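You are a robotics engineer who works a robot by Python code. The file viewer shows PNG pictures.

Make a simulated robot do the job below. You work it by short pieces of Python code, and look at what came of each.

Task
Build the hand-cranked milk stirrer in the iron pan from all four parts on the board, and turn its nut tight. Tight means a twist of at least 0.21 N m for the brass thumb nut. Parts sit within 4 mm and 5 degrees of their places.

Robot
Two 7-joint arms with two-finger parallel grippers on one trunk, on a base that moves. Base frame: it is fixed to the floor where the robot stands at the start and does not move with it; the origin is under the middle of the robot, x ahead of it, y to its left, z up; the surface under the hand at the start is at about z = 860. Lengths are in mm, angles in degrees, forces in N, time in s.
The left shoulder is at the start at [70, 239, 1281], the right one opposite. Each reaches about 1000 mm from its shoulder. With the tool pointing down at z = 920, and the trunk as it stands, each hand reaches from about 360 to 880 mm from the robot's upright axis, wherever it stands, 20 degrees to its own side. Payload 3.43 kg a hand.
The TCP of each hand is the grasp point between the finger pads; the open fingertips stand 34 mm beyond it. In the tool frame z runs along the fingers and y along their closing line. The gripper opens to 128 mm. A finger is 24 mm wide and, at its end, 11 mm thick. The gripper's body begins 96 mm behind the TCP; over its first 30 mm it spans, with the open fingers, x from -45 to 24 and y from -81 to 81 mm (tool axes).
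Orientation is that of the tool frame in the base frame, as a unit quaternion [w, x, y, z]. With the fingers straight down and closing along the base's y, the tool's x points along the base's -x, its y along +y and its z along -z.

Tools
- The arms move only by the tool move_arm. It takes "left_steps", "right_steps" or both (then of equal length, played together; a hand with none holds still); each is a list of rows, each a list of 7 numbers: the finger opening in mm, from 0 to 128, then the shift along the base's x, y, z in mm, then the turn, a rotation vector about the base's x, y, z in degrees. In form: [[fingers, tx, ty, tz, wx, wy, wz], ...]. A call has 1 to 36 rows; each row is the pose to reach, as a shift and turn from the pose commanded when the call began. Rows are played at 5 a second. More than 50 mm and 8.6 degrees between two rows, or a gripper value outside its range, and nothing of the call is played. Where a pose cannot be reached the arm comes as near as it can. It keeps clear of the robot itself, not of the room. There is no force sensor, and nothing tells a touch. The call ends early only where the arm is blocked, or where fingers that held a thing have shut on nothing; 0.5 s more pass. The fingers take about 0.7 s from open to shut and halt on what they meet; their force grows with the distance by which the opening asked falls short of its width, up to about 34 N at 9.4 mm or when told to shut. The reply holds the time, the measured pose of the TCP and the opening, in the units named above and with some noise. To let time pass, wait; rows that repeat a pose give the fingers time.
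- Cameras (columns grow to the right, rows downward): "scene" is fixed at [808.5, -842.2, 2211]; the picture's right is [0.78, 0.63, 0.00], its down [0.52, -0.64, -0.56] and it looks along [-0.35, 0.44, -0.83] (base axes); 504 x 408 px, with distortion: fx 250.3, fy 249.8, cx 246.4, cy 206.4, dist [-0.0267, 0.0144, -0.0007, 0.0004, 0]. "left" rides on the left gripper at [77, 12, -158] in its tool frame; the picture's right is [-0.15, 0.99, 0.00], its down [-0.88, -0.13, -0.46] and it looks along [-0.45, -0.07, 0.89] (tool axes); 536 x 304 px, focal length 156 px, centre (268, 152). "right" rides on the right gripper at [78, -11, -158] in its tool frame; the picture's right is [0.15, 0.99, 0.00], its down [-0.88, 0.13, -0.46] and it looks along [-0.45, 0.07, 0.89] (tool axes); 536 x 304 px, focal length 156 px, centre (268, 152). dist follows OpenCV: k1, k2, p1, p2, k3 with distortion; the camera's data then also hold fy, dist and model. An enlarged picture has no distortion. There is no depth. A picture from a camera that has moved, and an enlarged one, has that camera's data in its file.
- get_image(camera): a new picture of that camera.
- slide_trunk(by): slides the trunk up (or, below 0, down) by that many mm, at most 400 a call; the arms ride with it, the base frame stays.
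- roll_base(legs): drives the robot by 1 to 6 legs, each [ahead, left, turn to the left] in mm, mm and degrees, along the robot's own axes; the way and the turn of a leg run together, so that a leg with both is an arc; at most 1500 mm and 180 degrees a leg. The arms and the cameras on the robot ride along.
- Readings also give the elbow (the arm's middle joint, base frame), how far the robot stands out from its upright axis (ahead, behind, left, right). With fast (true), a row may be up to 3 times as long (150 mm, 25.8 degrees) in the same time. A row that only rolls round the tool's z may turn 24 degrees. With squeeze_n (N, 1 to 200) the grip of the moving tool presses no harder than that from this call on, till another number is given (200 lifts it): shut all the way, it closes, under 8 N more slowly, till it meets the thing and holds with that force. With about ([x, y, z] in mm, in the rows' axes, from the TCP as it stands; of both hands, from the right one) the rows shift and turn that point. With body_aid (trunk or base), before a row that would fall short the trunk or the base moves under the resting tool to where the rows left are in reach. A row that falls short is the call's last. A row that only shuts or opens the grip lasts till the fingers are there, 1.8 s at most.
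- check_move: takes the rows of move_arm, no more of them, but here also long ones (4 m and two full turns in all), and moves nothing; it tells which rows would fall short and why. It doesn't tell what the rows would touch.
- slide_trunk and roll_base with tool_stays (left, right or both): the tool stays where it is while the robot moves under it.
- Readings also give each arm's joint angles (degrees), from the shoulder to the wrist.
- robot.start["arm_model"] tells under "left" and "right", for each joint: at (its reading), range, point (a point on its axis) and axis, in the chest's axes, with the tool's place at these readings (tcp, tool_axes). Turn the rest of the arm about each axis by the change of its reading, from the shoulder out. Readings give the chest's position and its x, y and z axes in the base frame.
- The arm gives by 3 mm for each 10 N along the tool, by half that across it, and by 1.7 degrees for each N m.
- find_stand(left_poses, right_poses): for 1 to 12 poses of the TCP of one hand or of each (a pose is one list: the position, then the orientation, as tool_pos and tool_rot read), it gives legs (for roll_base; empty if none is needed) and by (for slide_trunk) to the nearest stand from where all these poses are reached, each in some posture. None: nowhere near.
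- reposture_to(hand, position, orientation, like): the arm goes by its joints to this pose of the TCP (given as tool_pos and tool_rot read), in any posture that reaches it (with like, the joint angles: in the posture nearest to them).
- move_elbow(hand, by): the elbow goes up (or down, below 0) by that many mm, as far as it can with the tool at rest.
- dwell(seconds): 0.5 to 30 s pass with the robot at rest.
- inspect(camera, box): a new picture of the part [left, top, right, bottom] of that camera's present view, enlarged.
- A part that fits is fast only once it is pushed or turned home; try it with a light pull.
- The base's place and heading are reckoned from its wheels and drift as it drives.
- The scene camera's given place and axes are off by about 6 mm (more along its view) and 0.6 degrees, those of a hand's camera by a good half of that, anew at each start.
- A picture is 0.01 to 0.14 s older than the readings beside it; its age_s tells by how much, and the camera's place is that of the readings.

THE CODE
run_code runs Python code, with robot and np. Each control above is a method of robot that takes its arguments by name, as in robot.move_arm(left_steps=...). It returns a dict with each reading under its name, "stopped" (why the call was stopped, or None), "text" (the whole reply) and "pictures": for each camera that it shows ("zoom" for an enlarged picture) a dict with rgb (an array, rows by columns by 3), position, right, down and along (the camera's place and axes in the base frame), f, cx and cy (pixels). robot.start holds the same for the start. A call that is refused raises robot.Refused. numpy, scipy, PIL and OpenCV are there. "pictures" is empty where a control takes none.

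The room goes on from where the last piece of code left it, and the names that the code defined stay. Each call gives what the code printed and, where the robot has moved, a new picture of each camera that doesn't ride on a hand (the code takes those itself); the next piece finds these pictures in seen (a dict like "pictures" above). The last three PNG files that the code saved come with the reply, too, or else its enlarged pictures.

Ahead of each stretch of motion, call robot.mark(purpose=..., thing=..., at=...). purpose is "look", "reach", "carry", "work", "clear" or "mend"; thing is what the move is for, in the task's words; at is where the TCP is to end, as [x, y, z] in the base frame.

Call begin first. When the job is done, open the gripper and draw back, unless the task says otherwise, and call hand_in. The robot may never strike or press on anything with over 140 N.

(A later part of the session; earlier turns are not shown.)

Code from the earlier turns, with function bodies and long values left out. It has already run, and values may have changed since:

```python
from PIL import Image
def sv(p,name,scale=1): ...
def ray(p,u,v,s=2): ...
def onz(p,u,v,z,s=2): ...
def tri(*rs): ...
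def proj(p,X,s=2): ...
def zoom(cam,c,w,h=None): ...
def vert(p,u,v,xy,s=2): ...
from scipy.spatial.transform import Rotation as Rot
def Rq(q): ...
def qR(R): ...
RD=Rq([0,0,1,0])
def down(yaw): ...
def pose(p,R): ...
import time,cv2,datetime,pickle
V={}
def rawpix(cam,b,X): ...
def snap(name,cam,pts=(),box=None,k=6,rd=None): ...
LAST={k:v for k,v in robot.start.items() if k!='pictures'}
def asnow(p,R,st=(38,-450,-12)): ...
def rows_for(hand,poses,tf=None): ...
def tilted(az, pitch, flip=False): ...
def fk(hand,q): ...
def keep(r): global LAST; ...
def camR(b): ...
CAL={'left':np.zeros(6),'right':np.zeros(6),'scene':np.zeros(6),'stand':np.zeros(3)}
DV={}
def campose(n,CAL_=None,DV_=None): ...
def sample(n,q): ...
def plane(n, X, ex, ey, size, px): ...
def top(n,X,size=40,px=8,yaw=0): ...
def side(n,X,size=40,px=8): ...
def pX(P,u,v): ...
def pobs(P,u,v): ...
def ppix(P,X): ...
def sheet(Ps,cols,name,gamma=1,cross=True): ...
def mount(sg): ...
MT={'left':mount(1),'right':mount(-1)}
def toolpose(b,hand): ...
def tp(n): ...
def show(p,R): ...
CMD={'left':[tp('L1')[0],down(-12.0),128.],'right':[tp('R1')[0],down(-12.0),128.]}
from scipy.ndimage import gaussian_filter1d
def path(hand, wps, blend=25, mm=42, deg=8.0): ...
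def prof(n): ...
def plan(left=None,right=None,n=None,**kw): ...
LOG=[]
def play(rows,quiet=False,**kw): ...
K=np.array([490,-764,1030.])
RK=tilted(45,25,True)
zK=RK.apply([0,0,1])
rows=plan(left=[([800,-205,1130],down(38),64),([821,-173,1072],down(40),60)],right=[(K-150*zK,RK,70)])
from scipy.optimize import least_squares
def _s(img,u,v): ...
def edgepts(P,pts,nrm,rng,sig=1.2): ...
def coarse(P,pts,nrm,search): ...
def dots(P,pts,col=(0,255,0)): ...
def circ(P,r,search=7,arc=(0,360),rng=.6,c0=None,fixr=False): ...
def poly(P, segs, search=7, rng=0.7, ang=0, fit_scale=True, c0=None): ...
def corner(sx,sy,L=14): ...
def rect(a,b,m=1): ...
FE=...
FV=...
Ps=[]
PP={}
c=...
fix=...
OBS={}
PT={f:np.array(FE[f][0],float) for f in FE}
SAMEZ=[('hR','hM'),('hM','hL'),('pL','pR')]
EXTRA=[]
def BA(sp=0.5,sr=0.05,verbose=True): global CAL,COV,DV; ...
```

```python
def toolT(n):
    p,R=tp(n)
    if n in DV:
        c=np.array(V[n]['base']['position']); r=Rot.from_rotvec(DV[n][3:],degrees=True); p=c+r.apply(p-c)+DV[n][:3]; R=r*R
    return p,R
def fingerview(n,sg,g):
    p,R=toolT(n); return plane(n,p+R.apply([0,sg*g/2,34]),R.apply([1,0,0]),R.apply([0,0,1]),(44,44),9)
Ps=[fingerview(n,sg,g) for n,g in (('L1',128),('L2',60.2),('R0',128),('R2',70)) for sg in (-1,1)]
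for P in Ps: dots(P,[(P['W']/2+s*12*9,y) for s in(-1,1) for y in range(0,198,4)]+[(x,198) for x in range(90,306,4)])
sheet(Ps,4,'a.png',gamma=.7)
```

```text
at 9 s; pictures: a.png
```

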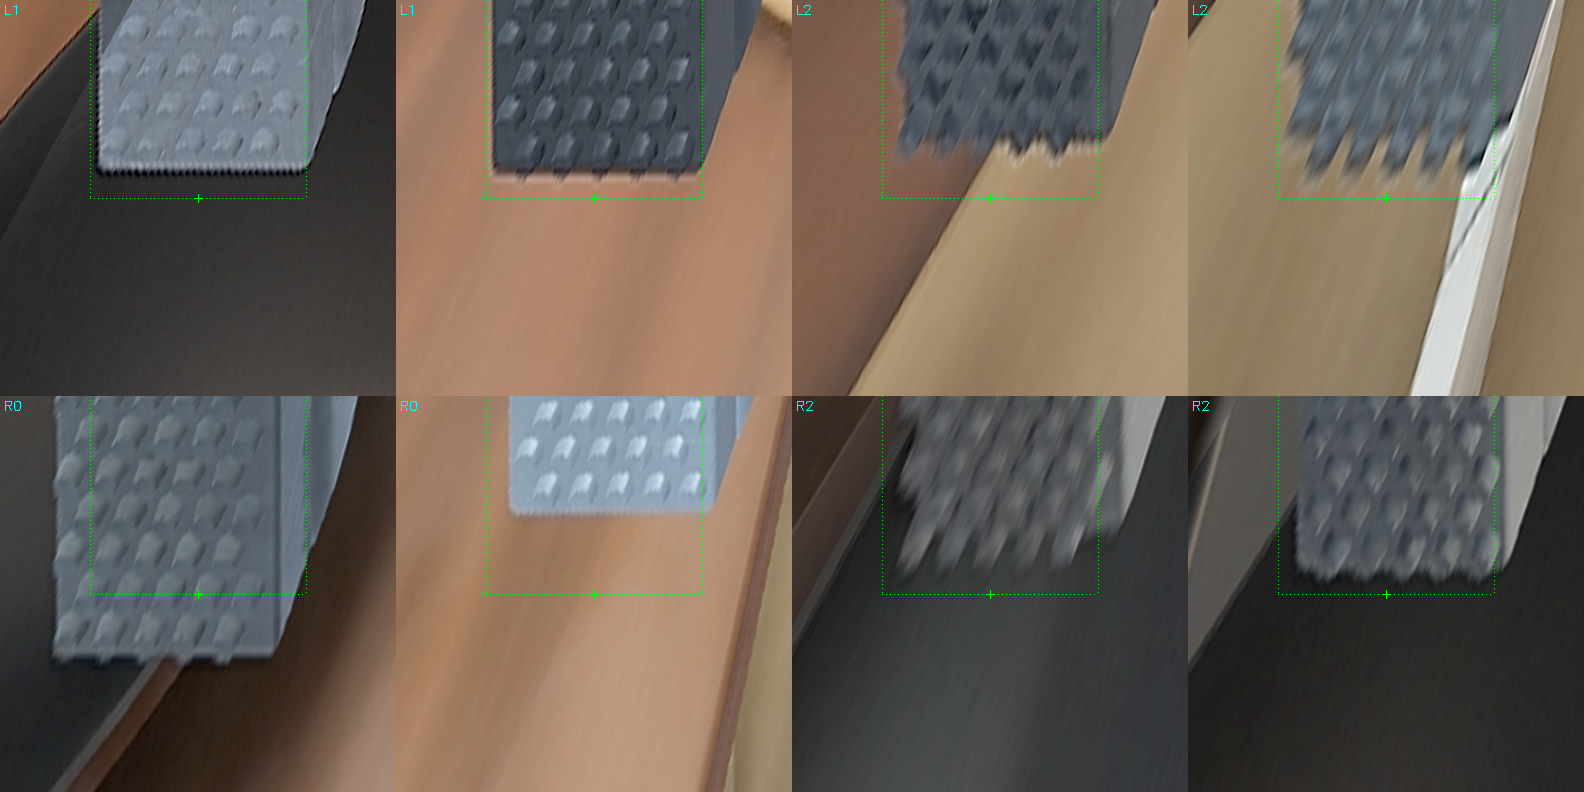

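```python
S=PT['stud']
A=[side(n,[S[0],S[1],1000],(40,60),10) for n in ('L1','R2','L2')]+[top('L2',[S[0],S[1],1002],(30,45),13.3)]
sheet(A,4,'a.png')
B=[top(n,[S[0],S[1],893],(160,160),4) for n in ('L2','L1')]; sheet(B,2,'b.png')
C=[top(n,X,40,7) for X in ([633,-464,870],[641,-69,870]) for n in ('S0','L0','L1','R2','L2')]+[top(n,[902,-468,870],40,7) for n in ('S0','L2','R2')]+[side('R2',[S[0],S[1],880],40,7),side('L1',[S[0],S[1],880],40,7)]
sheet(C,5,'c.png')
```

```text
at 9 s; pictures: a.png, b.png, c.png
```

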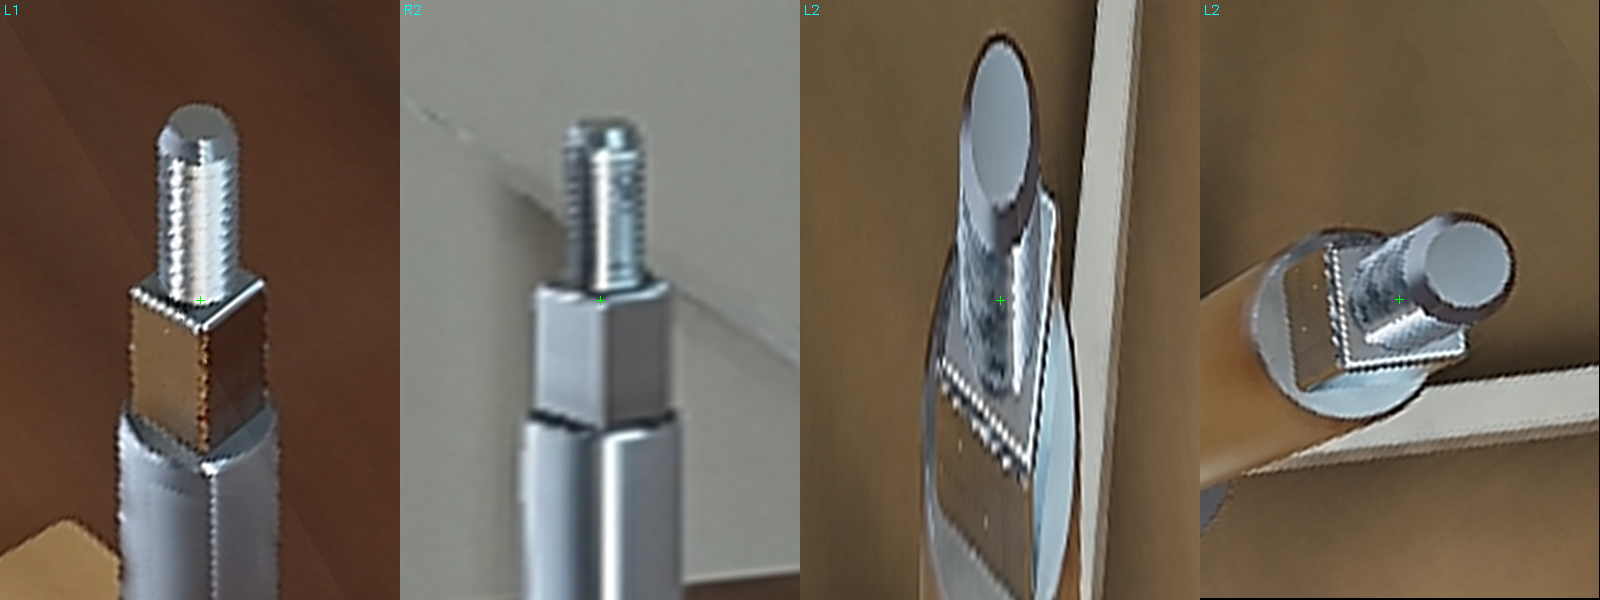

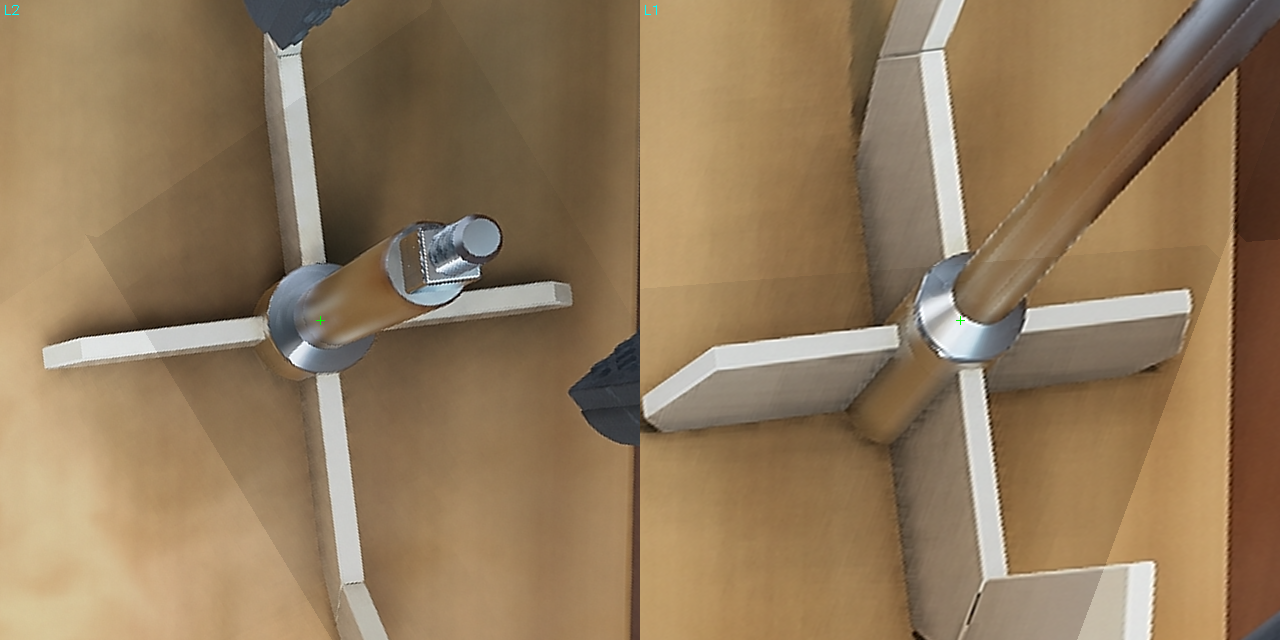

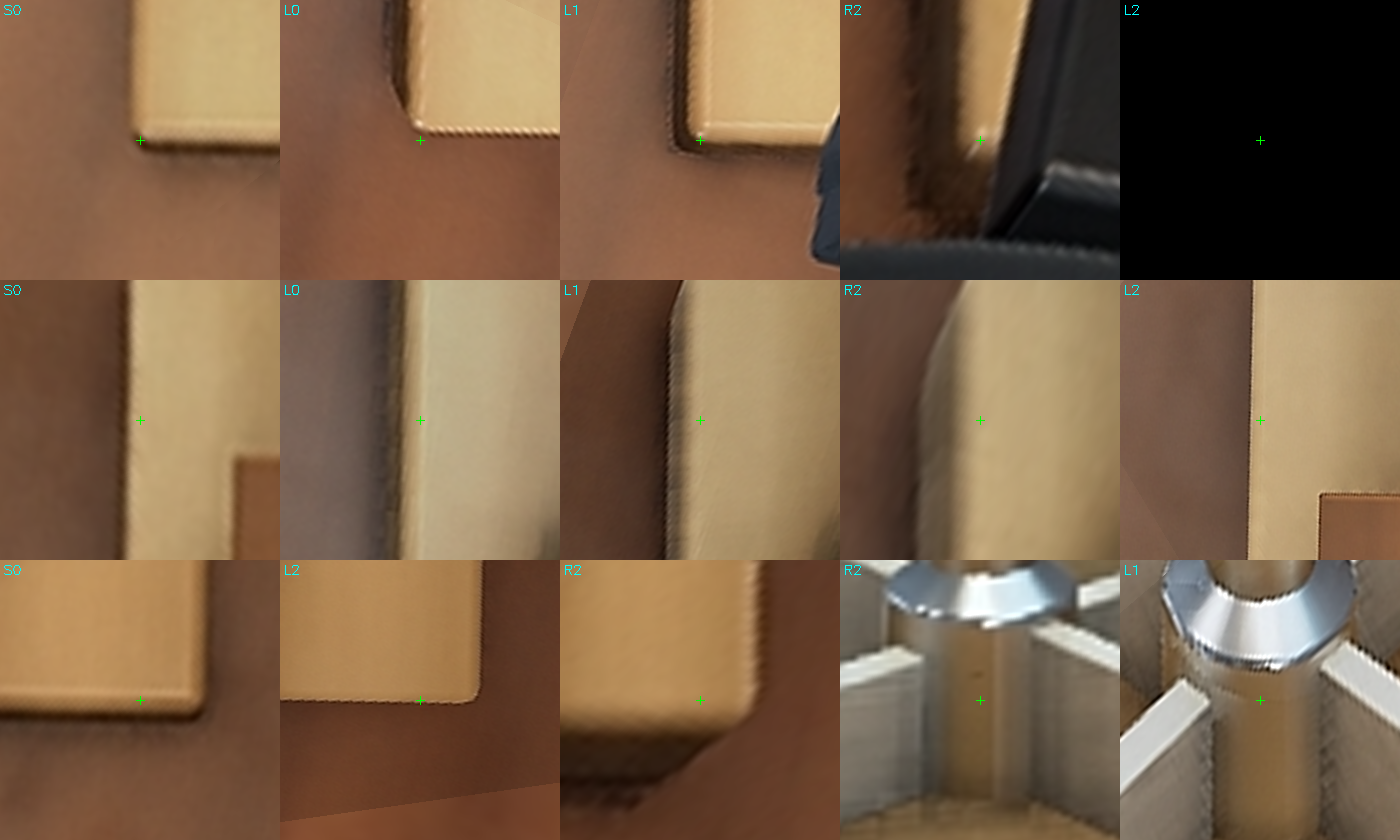

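```python
def rebase(hand,n=None,w=1.,rot=True):
    p,R=toolT(n) if n else [l for l in LOG if l[0]==hand][-1][4]
    CMD[hand][0]=CMD[hand][0]+w*(p-CMD[hand][0])
    if rot: CMD[hand][1]=Rot.from_rotvec(w*(R*CMD[hand][1].inv()).as_rotvec())*CMD[hand][1]
def grip(rows,hand,g,n=1):
    for i in range(n):
        for k in rows: rows[k].append(list(rows[k][-1]))
        rows[hand+'_steps'][-1][0]=float(g)
    return rows
rebase('left','L2',.8); rebase('right','R2',.8)
robot.mark(purpose='reach',thing='paddle of the milk stirrer',at=[827,-177.8,978])
rows=grip(plan(left=[([827,-177.8,1045],down(40),54),([827,-177.8,978],down(40),38)],blend=8,mm=25),'left',0)
r=play(rows)
snap('L3','left',pts=[S,PT['hub'],PT['hL'],[827,-178,940]]); snap('R3','right',pts=[S,[827,-178,900]])
sheet([top('L3',S,40,12),side('R3',[S[0],S[1],960],(80,200),3)],2,'a.png'); sv(V['L3']['base'],'b.png',2)
```

```text
left 7 rows t 11.0 cmd [ 827.  -177.8  978. ] tilt/yaw [-0.  0. 40.] 
   cam-cmd [-0.72 -1.59 -0.39] [ 0.26  0.07 -0.07] read-cmd [-0.9 -1.7 -0.9] grip 15.6 
   q [84.1, 45.1, -90.1, 66.7, -92.2, 84.6, -106.5] elbow [524.7, -20.2, 1250.7] chest [36.5, -447.7, 1281.3]
at 11 s; pictures: scene, a.png, b.png
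```

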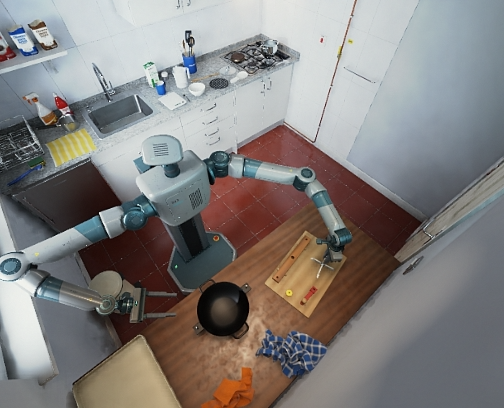

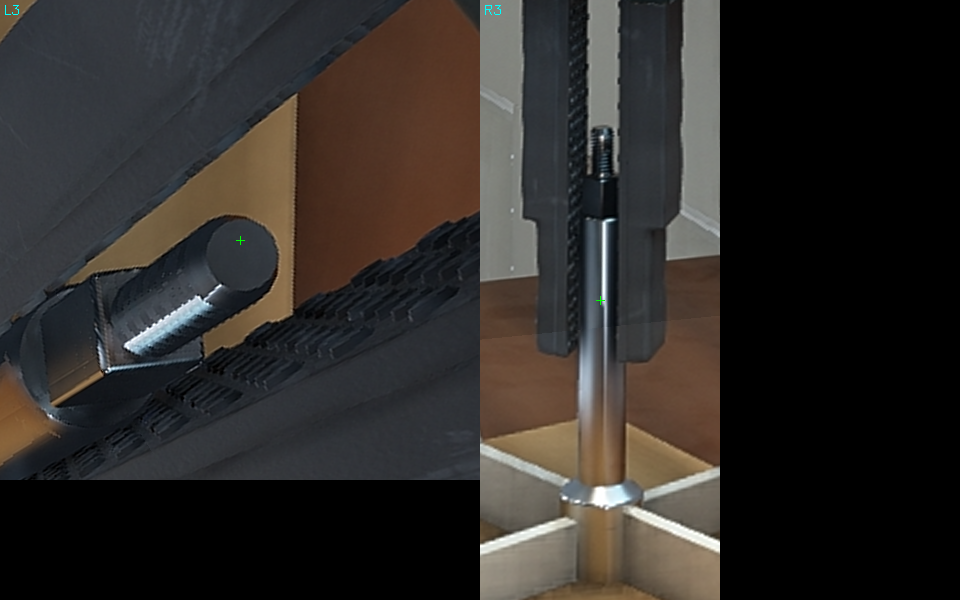

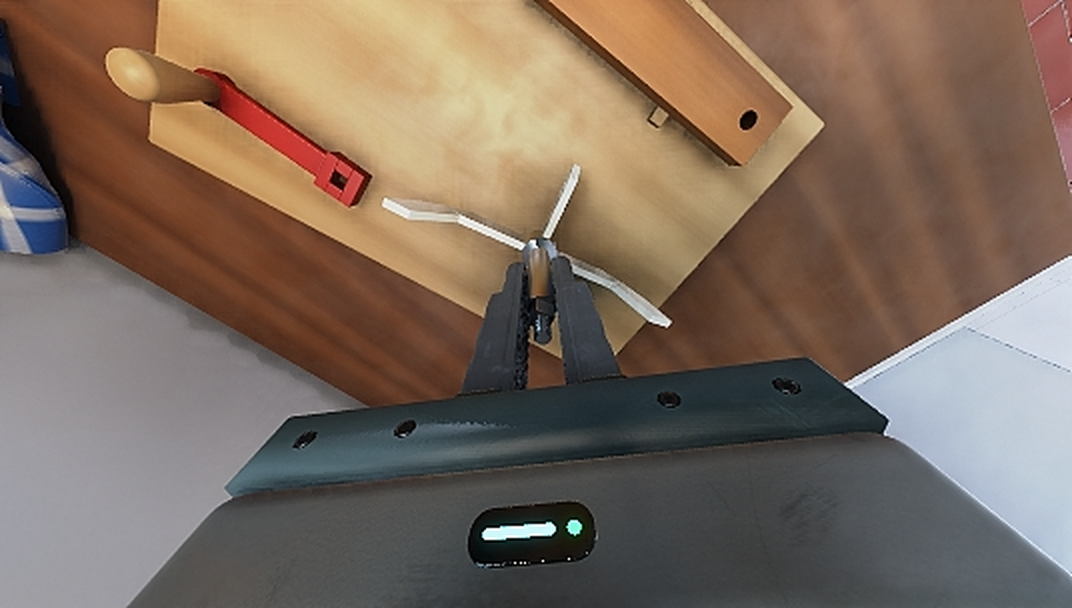

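```python
RAD={'hR':5.55,'hL':5.55,'hM':9.05,'pL':2.8,'pR':2.8,'stud':3.0}
def obs(f,n,search=3,sig=.15,X=None,add=True,r=None,**kw):
    X=PT[f] if X is None else np.array(X,float); PT.setdefault(f,X)
    if f=='hub': P=top(n,X,44,7); c=poly(P,rect(13.9,13.9),ang=-7.1,search=search)[0]
    else: P=top(n,X,28,11); c=circ(P,r or RAD[f],search=search,**kw)[0]
    P['lab']=f+' '+P['lab']; P['c']=c
    if add: OBS[f,n]=(pobs(P,*c),sig)
    print(f,n,'seen off by',pX(P,*c)-X); return P
Ps=[obs('hub','L3'),obs('hL','L3'),obs('stud','L3',add=False)]
PC=(PT['pL']+PT['pR'])/2
robot.mark(purpose='carry',thing='paddle of the milk stirrer',at=[556.6,-703,971])
rows=plan(left=[([827,-177.8,1075],down(40),0),([770,-290,1135],down(28),0),([PC[0],PC[1],1135],down(-12),0),([PC[0],PC[1],986],down(-12),0)],blend=22)
c=robot.check_move(**rows)['text']; print(c)
if c.startswith('every'):
    r=play(rows)
    S4=[PC[0],PC[1],1026]
    snap('L4','left',pts=[S4,PT['pL'],PT['pR'],[PC[0],PC[1],900]]); snap('R4','right',pts=[S4,PT['pL'],[PC[0],PC[1],950],[PC[0],PC[1],880],PT['hM']])
    Ps+=[obs('pL','L4',add=False),obs('pR','L4',add=False),obs('stud','L4',X=S4,add=False)]
    sheet(Ps,3,'a.png',cross=False); sheet([side('R4',[PC[0],PC[1],950],(250,200),4)],1,'b.png',gamma=.7); sv(V['L4']['base'],'c.png',2)
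```

```text
hub L3 seen off by [-0.17 -0.85  0.  ]
hL L3 seen off by [-0.39 -0.5   0.  ]
stud L3 seen off by [ 0.22 -1.26  0.  ]
every row is in reach
left 22 rows t 16.3 cmd [ 556.62 -703.01  986.  ] tilt/yaw [ -0.   0. -12.] 
   cam-cmd [-0.22 -2.54 -1.02] [ 0.03  0.   -0.02] read-cmd [-0.82 -1.89 -1.5 ] grip 15.6 
   q [85.9, -2.4, -93.6, 81.6, -93.7, 85.9, -95.9] elbow [556.6, -364.4, 1248.5] chest [36.3, -449.9, 1279.7]
pL L4 seen off by [0.48 0.41 0.  ]
pR L4 seen off by [ 0.1  -1.72  0.  ]
stud L4 seen off by [ 0.16 -2.79  0.  ]
at 16 s; pictures: scene, a.png, b.png, c.png
```

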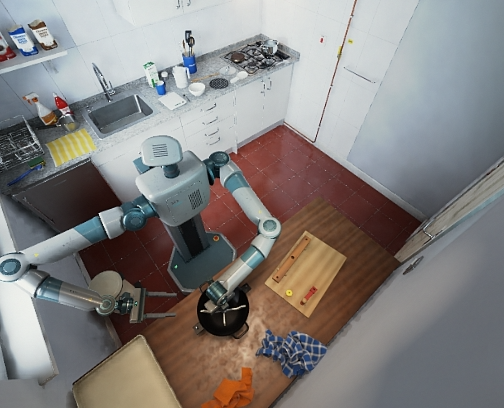

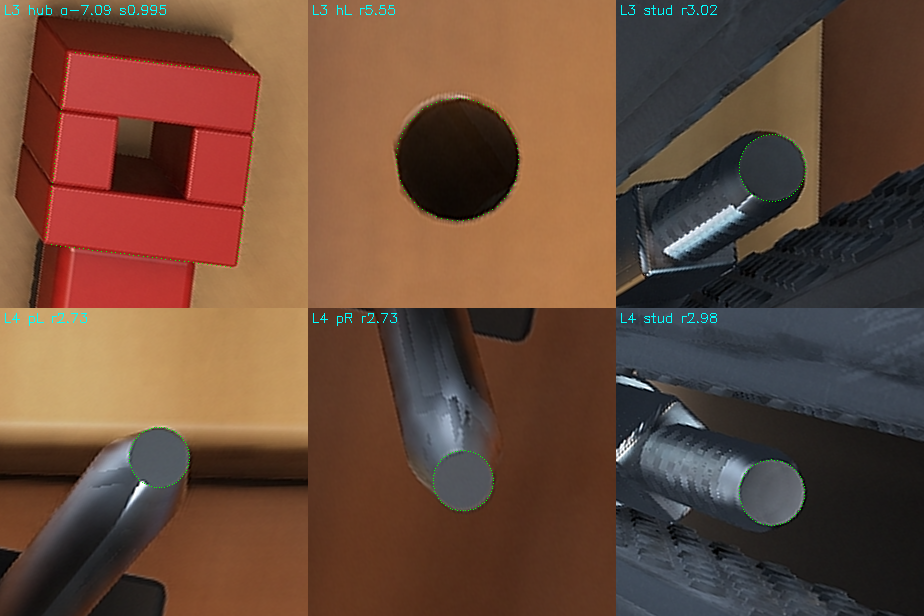

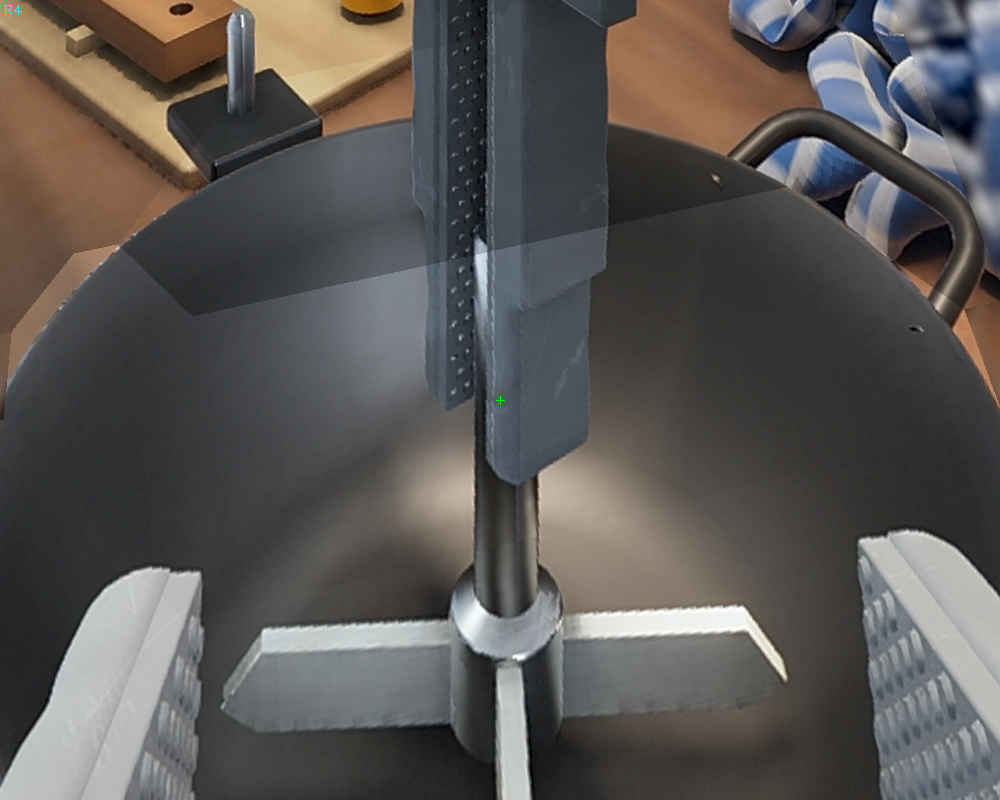

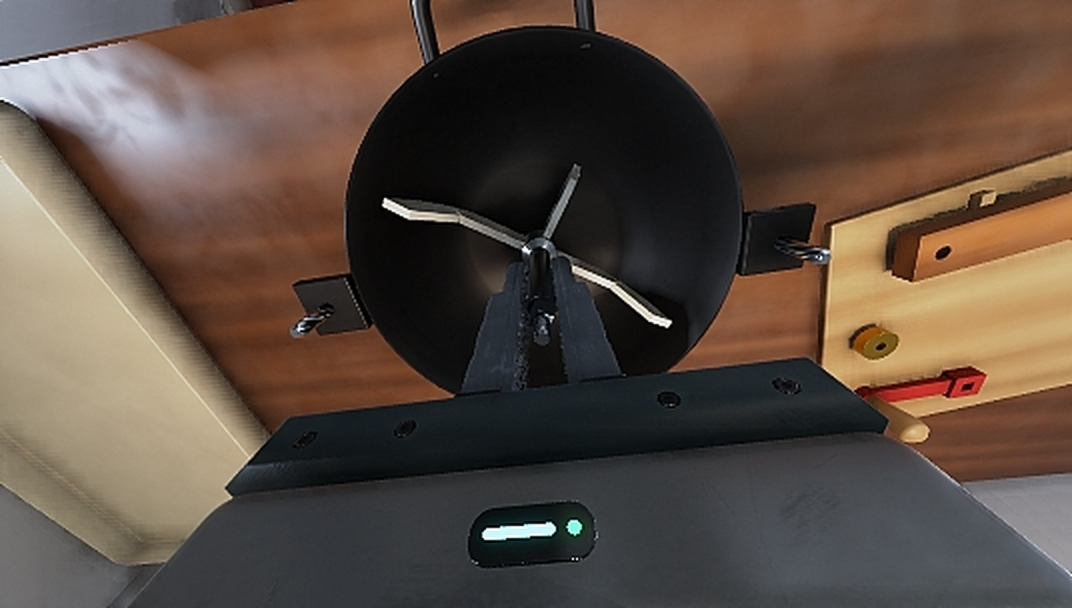

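```python
snap('L4','left',pts=[PT['hR'],PT['nut'],PT['hub']]); RAD['nut']=4.2
Ps=[obs(f,'L4') for f in ('pL','pR','hR','nut','hub')]+[obs('hM','R4'),obs('hR','R4')]
sheet(Ps,4,'a.png',cross=False)
for sp,sr in [(.1,.01),(.3,.01),(1,.01),(.1,.1),(.3,.05),(.6,.05),(1,.05),(.5,.1)]: BA(sp,sr,False)
BA(.5,.05)
for n in ('R2','R3','R4'): print(n,show(*tp(n)),V[n]['rd']['right_tool_pos'])
p,R=toolT('L3'); P=obs('stud','L3',add=False); st=R.inv().apply(pX(P,*P['c'])-p); print('stud in tool',st, show(p,R))
p,R=toolT('L4'); print(show(p,R),'stud',p+R.apply(st),'centre',(PT['pL']+PT['pR'])/2)
print(np.linalg.norm(PT['pL']-PT['pR']),np.linalg.norm(PT['hL']-PT['hR']))
```

```text
pL L4 seen off by [0.48 0.41 0.  ]
pR L4 seen off by [ 0.1  -1.72  0.  ]
hR L4 seen off by [0.57 0.63 0.  ]
nut L4 seen off by [1.16 1.27 0.  ]
hub L4 seen off by [1.65 1.68 0.  ]
hM R4 seen off by [-3.07 -3.42  0.  ]
hR R4 seen off by [-3.59 -4.07  0.  ]
sp 0.1 sr 0.01 chi2 282.4 dof 75 nll 271.5
sp 0.3 sr 0.01 chi2 121.2 dof 75 nll 197.9
sp 1 sr 0.01 chi2 57.1 dof 75 nll 179.8
sp 0.1 sr 0.1 chi2 101.9 dof 75 nll 203.0
sp 0.3 sr 0.05 chi2 82.4 dof 75 nll 186.9
sp 0.6 sr 0.05 chi2 60.5 dof 75 nll 181.2
sp 1 sr 0.05 chi2 48.7 dof 75 nll 181.0
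sp 0.5 sr 0.1 chi2 56.2 dof 75 nll 185.4
sp 0.5 sr 0.05 chi2 65.6 dof 75 nll 182.1
left [-2.79  1.59  4.07  0.47 -0.05  0.15] +- [0.6  0.55 1.26 0.06 0.04 0.06]
right [-0.78  1.71  1.69 -0.01  0.02 -0.06] +- [0.47 0.6  1.35 0.05 0.04 0.06]
scene [ 2.7   1.06 -4.51 -0.02  0.04  0.2 ] +- [2.51 1.96 1.67 0.08 0.09 0.08]
stand [ 2.12  4.49 -0.36] +- [0.73 0.79 0.05]
L0 [ 0.17  0.32 -0.02  0.02 -0.02  0.03]
L1 [-0.19 -1.01  0.64 -0.03  0.   -0.07]
L2 [-0.32 -0.03 -0.06 -0.02  0.    0.04]
L3 [-0.02  0.24 -0.11  0.01  0.    0.01]
L4 [ 0.09  0.18 -0.56  0.01  0.02 -0.03]
R0 [-0.19 -0.32  0.15 -0.04  0.01 -0.03]
R1 [ 0.41  0.38 -0.01  0.01 -0.01  0.01]
R2 [-0.36 -0.26 -0.52 -0.02  0.02  0.  ]
R4 [ 0.37  0.49  0.48 -0.   -0.05 -0.01]
hL [ 677.75 -109.53  896.43] +- [0.61 0.77 1.24]
hM [ 674.85 -255.27  896.48] +- [0.59 0.69 1.23]
hR [ 672.14 -401.35  896.43] +- [0.61 0.63 1.22]
hub [ 858.52 -334.08  883.36] +- [0.68 0.78 1.23]
nut [ 765.98 -428.69  886.51] +- [0.66 0.69 1.22]
pL [ 586.04 -560.1   985.34] +- [0.64 0.53 1.18]
pR [ 526.45 -846.34  985.32] +- [0.81 0.48 1.18]
stud [ 826.48 -178.18 1016.64] +- [0.66 0.83 1.25]
{('hR', 'R1'): [-0.32, -0.06], ('hR', 'R4'): [-0.09, -0.3]}
R2 [ 392.56 -859.18 1094.89] tilt/yaw [  56.58  -39.74 -112.88] [390.9, -857.7, 1094.8]
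R3 [ 392.66 -859.04 1094.8 ] tilt/yaw [  56.62  -39.71 -112.89] [391.1, -857.7, 1094.7]
R4 [ 391.59 -859.55 1093.1 ] tilt/yaw [  56.54  -39.72 -112.99] [392.3, -859.1, 1093.0]
stud L3 seen off by [ 0.38 -0.7   0.  ]
stud in tool [ -0.7   -0.05 -39.13] [ 826.25 -179.1   977.51] tilt/yaw [ 0.27  0.07 39.94]
[ 556.42 -705.38  984.38] tilt/yaw [  0.04   0.03 -12.05] stud [ 557.11 -705.61 1023.51] centre [ 556.24 -703.22  985.33]
292.37601621912097 291.8723050230442
at 16 s; pictures: a.png
```

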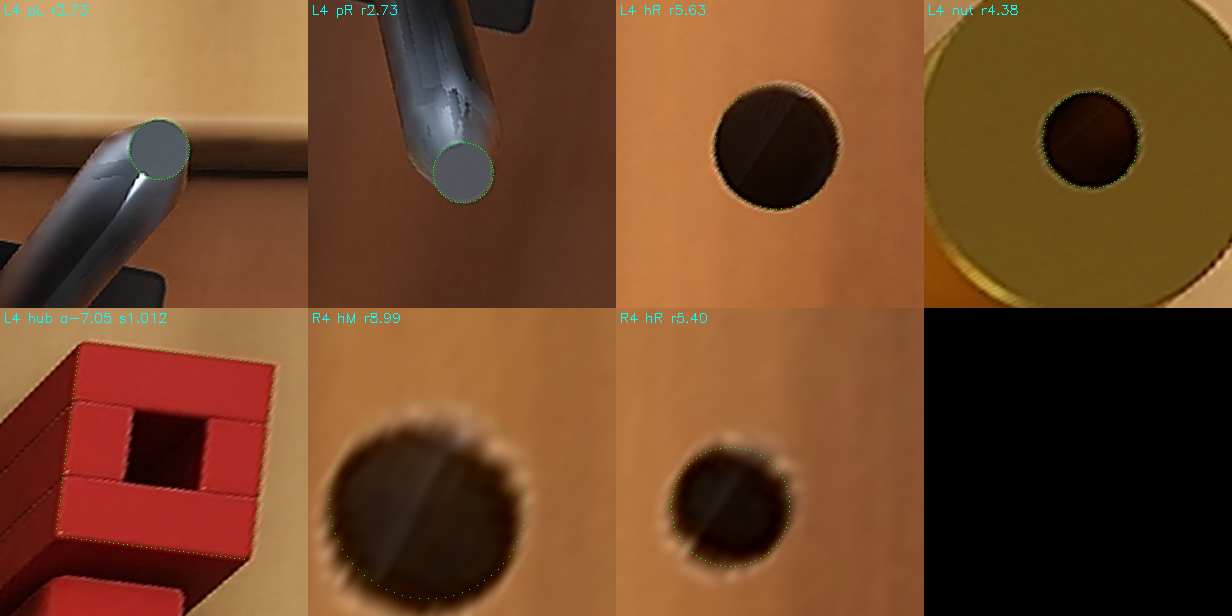

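```python
del OBS['hM','R4']
EXTRA.append(lambda C,D,X,cp:(np.linalg.norm(X['pL']-X['pR'])-np.linalg.norm(X['hL']-X['hR']))/.1)
c0=CMD['left'][0].copy(); Rc_=CMD['left'][1]
rows=plan(left=[(c0+[-.4,2.7,-5],Rc_,0),(c0+[-.4,2.7,-14],Rc_,0)],blend=1.5,mm=6)
r=play(rows)
snap('L5','left',pts=[[PC[0],PC[1],1012],PT['pL'],PT['pR'],PT['hR'],PT['nut']]); snap('R5','right',pts=[PT['pL'],[PC[0],PC[1],950],[PC[0],PC[1],880],PT['hM']])
Ps=[obs(f,'L5') for f in ('pL','pR','hR','nut')]
BA(.8,.03)
p,R=toolT('L5'); Ps.append(obs('stud','L5',X=p+R.apply(st),add=False))
for n in ('L4','L5'): p,R=toolT(n); print(show(p,R),'stud',p+R.apply(st),'centre',(PT['pL']+PT['pR'])/2)
sheet(Ps,5,'a.png',cross=False); sheet([side('R5',[PC[0],PC[1],900],(200,120),5)],1,'b.png',gamma=.7)
```

```text
left 5 rows t 17.6 cmd [ 556.22 -700.31  972.  ] tilt/yaw [ -0.   0. -12.] 
   cam-cmd [-0.54 -1.89 -0.57] [ 0.04  0.04 -0.06] read-cmd [-1.42 -1.69 -1.  ] grip 15.6 
   q [84.9, -1.9, -94.3, 82.2, -94.5, 85.1, -95.7] elbow [553.5, -361.2, 1240.7] chest [36.2, -449.9, 1279.7]
pL L5 seen off by [ 0.13 -0.87  0.  ]
pR L5 seen off by [ 0.04 -0.79  0.  ]
hR L5 seen off by [ 0.01 -1.21  0.  ]
nut L5 seen off by [-0.22 -0.92  0.  ]
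sp 0.8 sr 0.03 chi2 54.9 dof 82 nll 187.5
left [-2.78  1.58  2.78  0.48 -0.06  0.18] +- [0.69 0.65 1.34 0.05 0.04 0.06]
right [-0.88  1.73  0.52  0.01  0.02 -0.04] +- [0.58 0.68 1.41 0.04 0.03 0.06]
scene [-0.    0.92 -4.27  0.01  0.13  0.21] +- [2.32 1.9  1.87 0.08 0.08 0.08]
stand [ 2.37  4.17 -0.35] +- [0.87 0.92 0.04]
L0 [ 0.32  0.63  0.21  0.   -0.01  0.01]
L1 [-0.19 -1.67  0.46 -0.01 -0.   -0.04]
L2 [-0.31 -0.05 -0.14 -0.   -0.    0.02]
L3 [ 0.01  0.37 -0.15  0.    0.   -0.  ]
L4 [ 0.01 -0.12 -0.64 -0.    0.01 -0.01]
L5 [-0.16  0.46  0.07  0.01  0.    0.01]
R0 [-0.33 -0.57  0.25 -0.01 -0.   -0.01]
R1 [ 0.8   0.7  -0.17  0.01 -0.    0.01]
R2 [-0.53 -0.03 -0.84 -0.01  0.01  0.  ]
R4 [ 0.36  0.33  0.93  0.01 -0.01 -0.  ]
hL [ 677.31 -109.67  897.52] +- [0.77 0.93 1.34]
hM [ 674.31 -255.5   897.58] +- [0.74 0.81 1.33]
hR [ 671.52 -401.6   897.59] +- [0.74 0.71 1.31]
hub [ 857.85 -334.37  884.53] +- [0.85 0.87 1.32]
nut [ 765.26 -428.89  887.66] +- [0.81 0.76 1.32]
pL [ 585.34 -560.37  986.63] +- [0.74 0.6  1.26]
pR [ 525.71 -846.23  986.61] +- [0.87 0.55 1.26]
stud [ 825.92 -178.56 1017.86] +- [0.84 0.97 1.32]
{('hR', 'R1'): [-0.38, -0.05]}
stud L5 seen off by [ 0.09 -0.07  0.  ]
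[ 556.38 -705.69  984.33] tilt/yaw [  0.03   0.01 -12.03] stud [ 557.06 -705.91 1023.46] centre [ 555.52 -703.3   986.62]
[ 555.52 -701.69  971.5 ] tilt/yaw [  0.05   0.04 -12.05] stud [ 556.23 -701.92 1010.62] centre [ 555.52 -703.3   986.62]
at 18 s; pictures: scene, a.png, b.png
```

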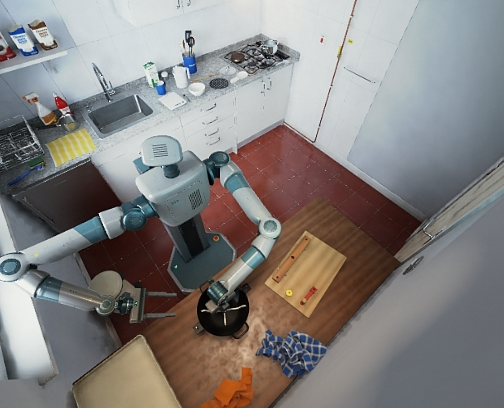

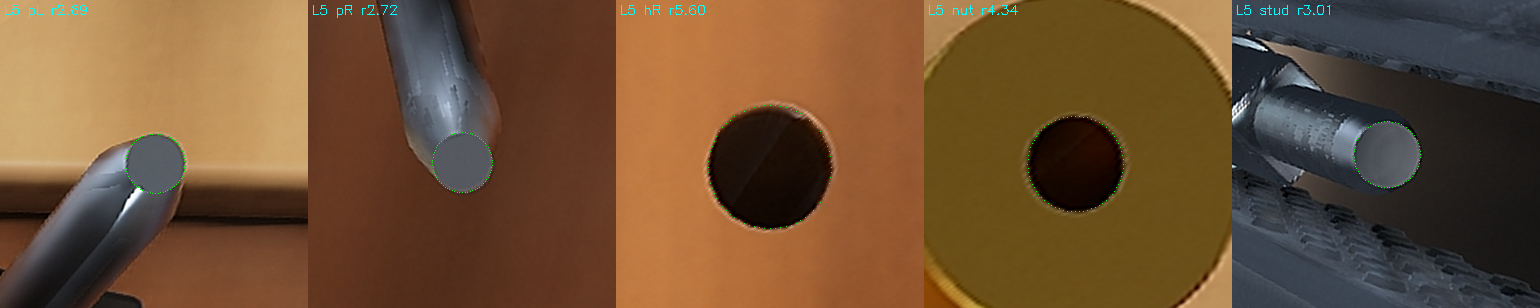

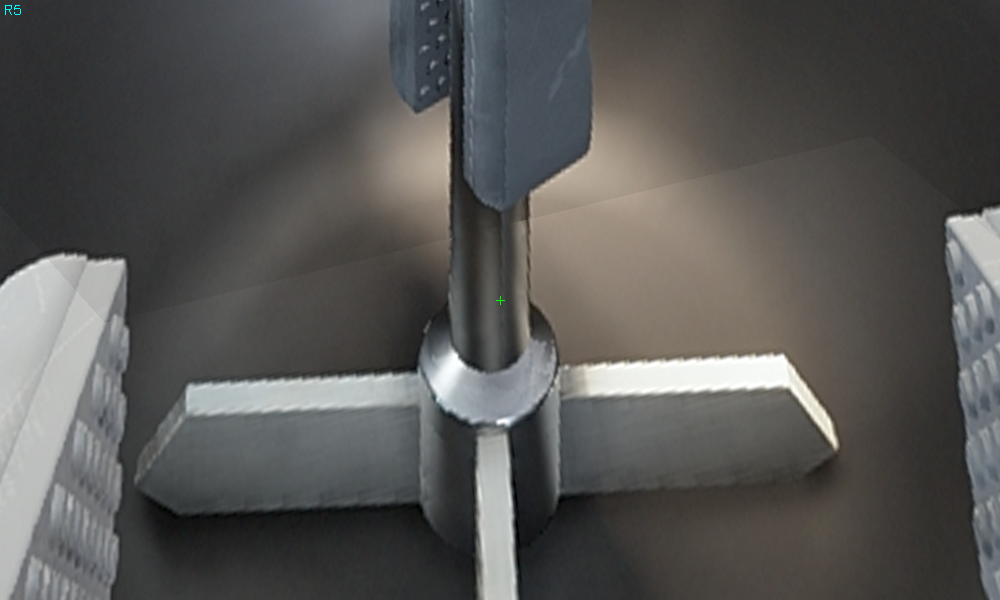

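```python
c0=CMD['left'][0].copy()
robot.mark(purpose='clear',thing='paddle of the milk stirrer',at=[556,-702,1075])
CMD['left'][2]=44
rows=plan(left=[(c0+[0,0,103],down(-12),70)],mm=35)
rows['left_steps']=[[22,0,-.3,-.5,0,0,0],[40,0,-.3,-.5,0,0,0]]+rows['left_steps']
r=play(rows)
PC=(PT['pL']+PT['pR'])/2; S6=np.array([PC[0],PC[1],1010.5])
snap('L6','left',pts=[S6,PT['pL'],PT['pR'],PT['hR'],PT['nut'],PT['hM']]+[[PC[0]+a,PC[1]+b,890] for a in(-45,45) for b in (-45,45)]); snap('R6','right',pts=[PT['pL'],S6,PT['hM'],PT['nut']]); snap('S6','scene',pts=[PT['pL'],PT['pR'],S6])
RAD['st']=3.0
Ps=[obs(f,'L6') for f in ('pL','pR','hR','nut','hM')]+[obs('st','L6',X=S6),obs('st','R6',add=False),obs('pL','R6',add=False),obs('hR','R6',search=5),obs('nut','R6',search=5)]
sheet(Ps,5,'a.png',cross=False); sv(V['L6']['base'],'c.png',2)
```

```text
left 8 rows t 20.1 cmd [ 556.22 -700.31 1075.  ] tilt/yaw [ -0.   0. -12.] 
   cam-cmd [-1.26 -1.55 -0.51] [-0.04 -0.06 -0.02] read-cmd [-1.82 -1.19 -0.2 ] grip 68.7 
   q [92.8, -1.7, -88.6, 83.0, -87.6, 91.5, -95.3] elbow [560.8, -358.8, 1300.8] chest [35.9, -449.7, 1279.7]
pL L6 seen off by [-0.8  -0.05  0.  ]
pR L6 seen off by [-0.85  0.63  0.  ]
hR L6 seen off by [-0.91 -0.58  0.  ]
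nut L6 seen off by [-1.23 -0.38  0.  ]
hM L6 seen off by [-0.68 -1.08  0.  ]
st L6 seen off by [-0.33  1.82  0.  ]
st R6 seen off by [0.5  2.28 0.  ]
pL R6 seen off by [-1.41 -1.33  0.  ]
hR R6 seen off by [-1.84 -2.48  0.  ]
nut R6 seen off by [-4.46 -4.53  0.  ]
at 20 s; pictures: scene, a.png, c.png
```

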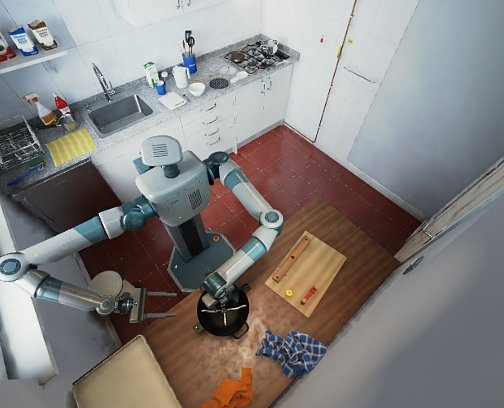

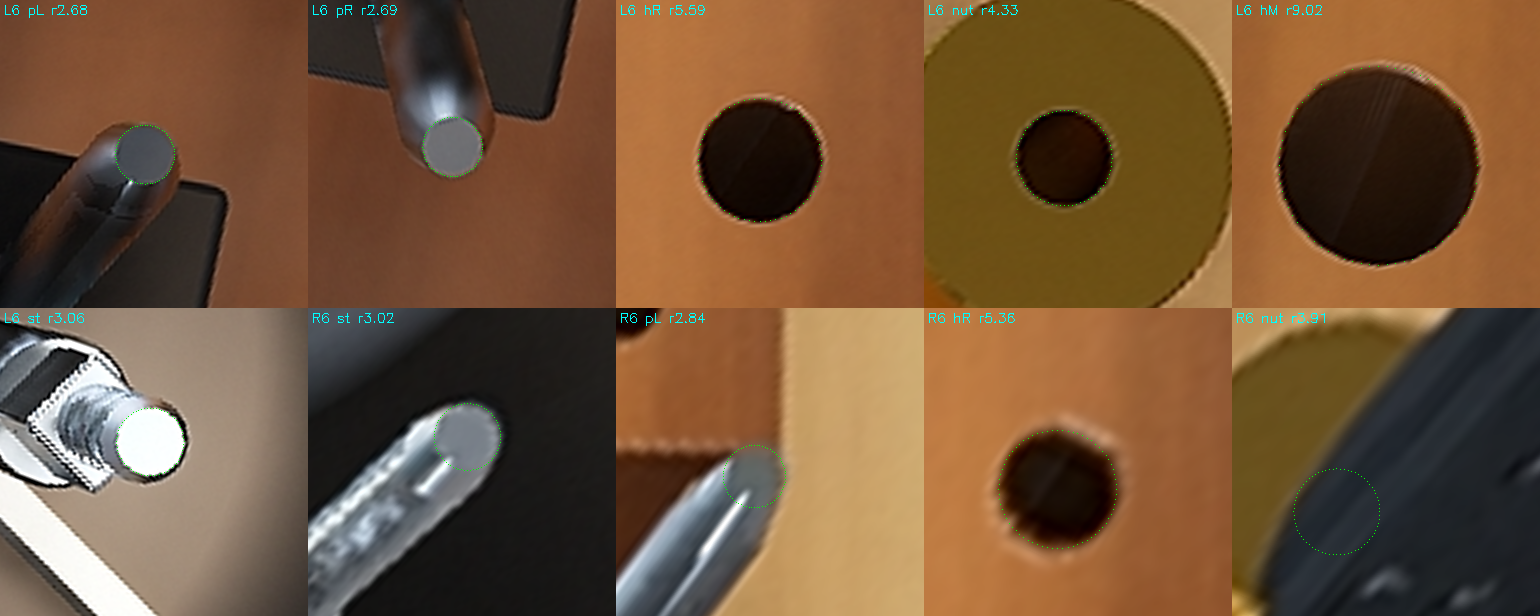

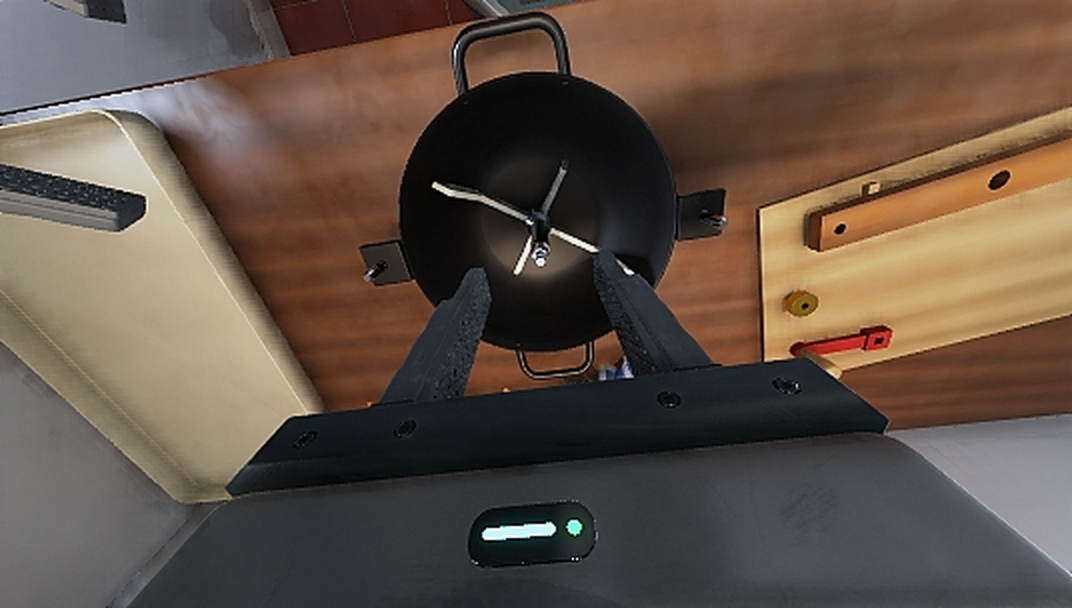

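```python
del OBS['nut','R6']
OBS['st','R6']=(pobs(Ps[6],*Ps[6]['c']),.15); OBS['pL','R6']=(pobs(Ps[7],139,167),.25)
BA(.8,.03,False); PC=(PT['pL']+PT['pR'])/2; print('stud',PT['st'],'centre',PC,DV['L6'],DV['R6'])
CMD['left'][0]=CMD['left'][0]+[-.6,-1.5,-.5]
yawof=lambda a,b: float(np.degrees(np.arctan2(*(a-b)[1::-1]))-90)
yb=yawof(PT['hL'],PT['hR']); yp=yawof(PT['pL'],PT['pR']); H=PT['hM']; print(yb,yp,H)
e=np.array([np.cos(np.radians(yb)),np.sin(np.radians(yb)),0]); l=np.array([-e[1],e[0],0])
A=[plane(n,PT['hR']-l*18.3+[0,0,-10],e,[0,0,-1],(60,50),8) for n in('L5','R2')]
sheet(A,2,'a.png')
robot.mark(purpose='reach',thing='wooden bridge of the milk stirrer',at=[float(H[0]),float(H[1]),911])
rows=grip(plan(left=[([620,-470,1070],down(-6),70),([H[0],H[1],1010],down(yb),70),([H[0],H[1],911],down(yb),64)],blend=18),'left',0)
c=robot.check_move(**rows)['text']; print(c)
if c.startswith('every'):
    r=play(rows)
    snap('L7','left',pts=[PT[f] for f in ('hR','hM','hL','nut','pL','hub')]); snap('R7','right',pts=[PT['hM'],PT['pL']])
    Ps=[obs(f,'L7',add=False) for f in ('hR','hM','hL')]
    sheet(Ps,3,'b.png',cross=False); sv(V['L7']['base'],'c.png',2)
```

```text
sp 0.8 sr 0.03 chi2 66.1 dof 97 nll 213.8
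stud [ 555.31 -701.75 1012.14] centre [ 555.33 -703.39  986.64] [ 0.45 -0.31  0.59  0.02 -0.    0.02] [ 0.24  0.1   0.48  0.02 -0.01  0.  ]
-1.1653144636764239 -11.81117071722646 [ 674.37 -255.66  897.52]
every row is in reach
left 17 rows t 23.7 cmd [ 674.37 -255.66  911.  ] tilt/yaw [-0.    0.   -1.17] 
   cam-cmd [ 2.14 -2.21 20.31] [ 0.11 -0.32 -0.08] read-cmd [ 0.03 -2.34 21.5 ] grip 65.5 
   q [80.8, 52.2, -94.5, 102.9, -98.6, 79.7, -117.4] elbow [497.1, 25.4, 1232.2] chest [35.8, -448.0, 1280.9]
STOPPED time_s: 23.7
left_tool_pos: [674.4, -258.0, 932.5]
left_tool_rot: [0.003, 0.011, 1.0, 0.001]
left_grip_width: 65.5
left_joint angles: [80.8, 52.2, -94.5, 102.9, -98.6, 79.7, -117.4]
left_elbow: [497.1, 25.4, 1232.2]
right_tool_pos: [392.3, -857.9, 1093.8]
right_tool_rot: [-0.207, 0.778, 0.325, 0.496]
right_grip_width: 70.0
right_joint angles: [24.9, 102.1, -51.3, 133.0, -9.6, 17.6, -98.9]
right_elbow: [-44.7, -1107.3, 1349.9]
left joints allow a turn about the tool's z of: [50.0, -290.0]
trunk travel left (down, up): [-762.0, 178.0]
robot x, y, heading: [36.9, -442.8, -12.0]
stands out: [643.0, 299.0, 633.0, 743.0]
chest position: [35.8, -448.0, 1280.9]
chest axes: [[0.9781, -0.2079, -0.0028], [0.2079, 0.9782, 0.0006], [0.0026, -0.0012, 1.0]]
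stopped in row 16 (left hand): the arm was blocked; the commanded pose is now the measured one
hR L7 seen off by [-0.52 -0.43  0.  ]
hM L7 seen off by [ 0.4  -0.84  0.  ]
hL L7 seen off by [ 1.08 -0.86  0.  ]
at 24 s; pictures: scene, a.png, b.png, c.png
```

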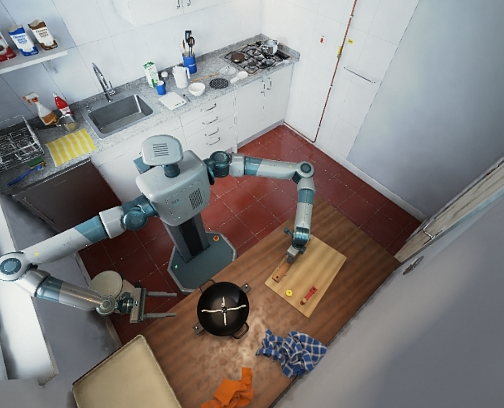

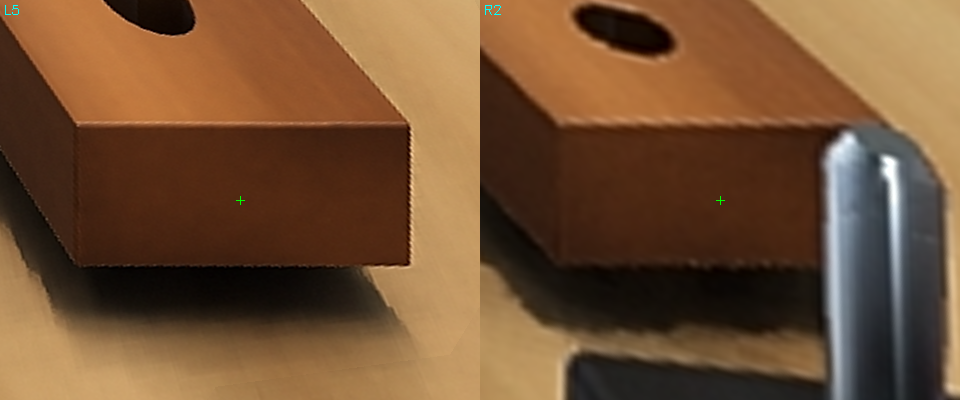

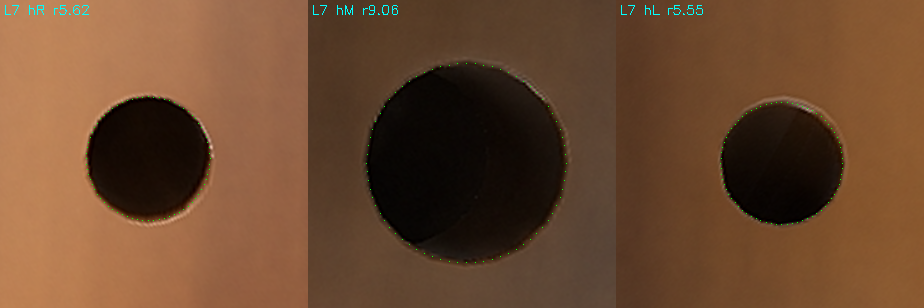

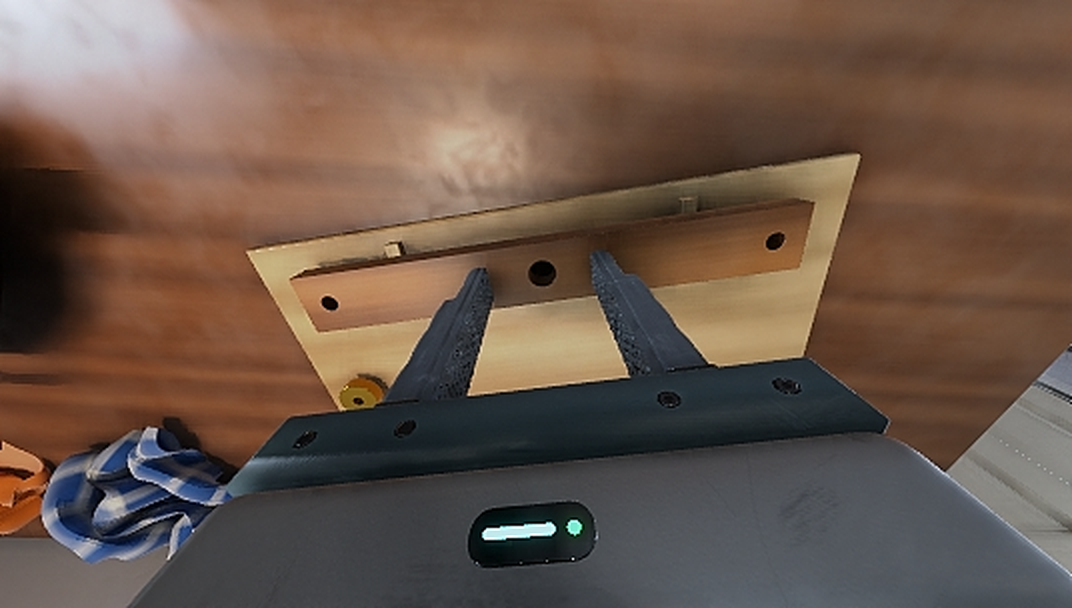

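```python
p,R=tp('L7'); CMD['left']=[.7*p+.3*np.array(LAST['left_tool_pos']),R,65.5]
Hn=[pX(P,*P['c']) for P in Ps]; yb2=yawof(Hn[2],Hn[0]); H2=Hn[1]+(CMD['left'][0]-p)*[1,1,0]; print(yb2,H2)
Rg=down(yb2+90); print('closing line',Rg.apply([0,1,0]),'bridge runs',(Hn[2]-Hn[0])/292)
robot.mark(purpose='mend',thing='wooden bridge of the milk stirrer',at=[float(H2[0]),float(H2[1]),950])
rows=plan(left=[(CMD['left'][0]+[0,0,18],R,68),([H2[0],H2[1],950],Rg,70)],blend=6)
c=robot.check_move(**rows)['text']; print(c); print(np.array(rows['left_steps'])[:3])
if c.startswith('every'):
    r=play(rows)
    snap('L8','left',pts=[PT[f] for f in ('hR','hM','hL','nut','hub')]+[H2+[0,-60,0]])
    Ps=[obs(f,'L8',add=False) for f in ('hM','hub')]
    sheet(Ps,3,'b.png',cross=False); sv(V['L8']['base'],'c.png',2)
```

```text
-1.4803841179647463 [ 674.13 -256.54  897.52]
closing line [-1.    0.03  0.  ] bridge runs [ 0.03  1.   -0.  ]
every row is in reach
[[68.01 -0.01  0.01 16.17 -0.    0.    0.58]
 [68.15 -0.13  0.1  18.03 -0.03  0.01  6.79]
 [68.32 -0.28  0.22 18.05 -0.05  0.03 14.54]]
left 14 rows t 27.6 cmd [ 674.13 -256.54  950.  ] tilt/yaw [-0.    0.   88.52] 
   cam-cmd [ 0.56 -1.01 -0.18] [-0.1   0.19  0.2 ] read-cmd [-0.23 -0.56 -0.1 ] grip 68.7 
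   q [79.1, 52.6, -89.5, 103.4, -98.2, 83.6, -28.2] elbow [493.4, 28.4, 1228.5] chest [35.4, -447.3, 1282.4]
hM L8 seen off by [ 0.44 -0.97  0.  ]
hub L8 seen off by [ 1.1  -0.78  0.  ]
at 28 s; pictures: scene, b.png, c.png
```

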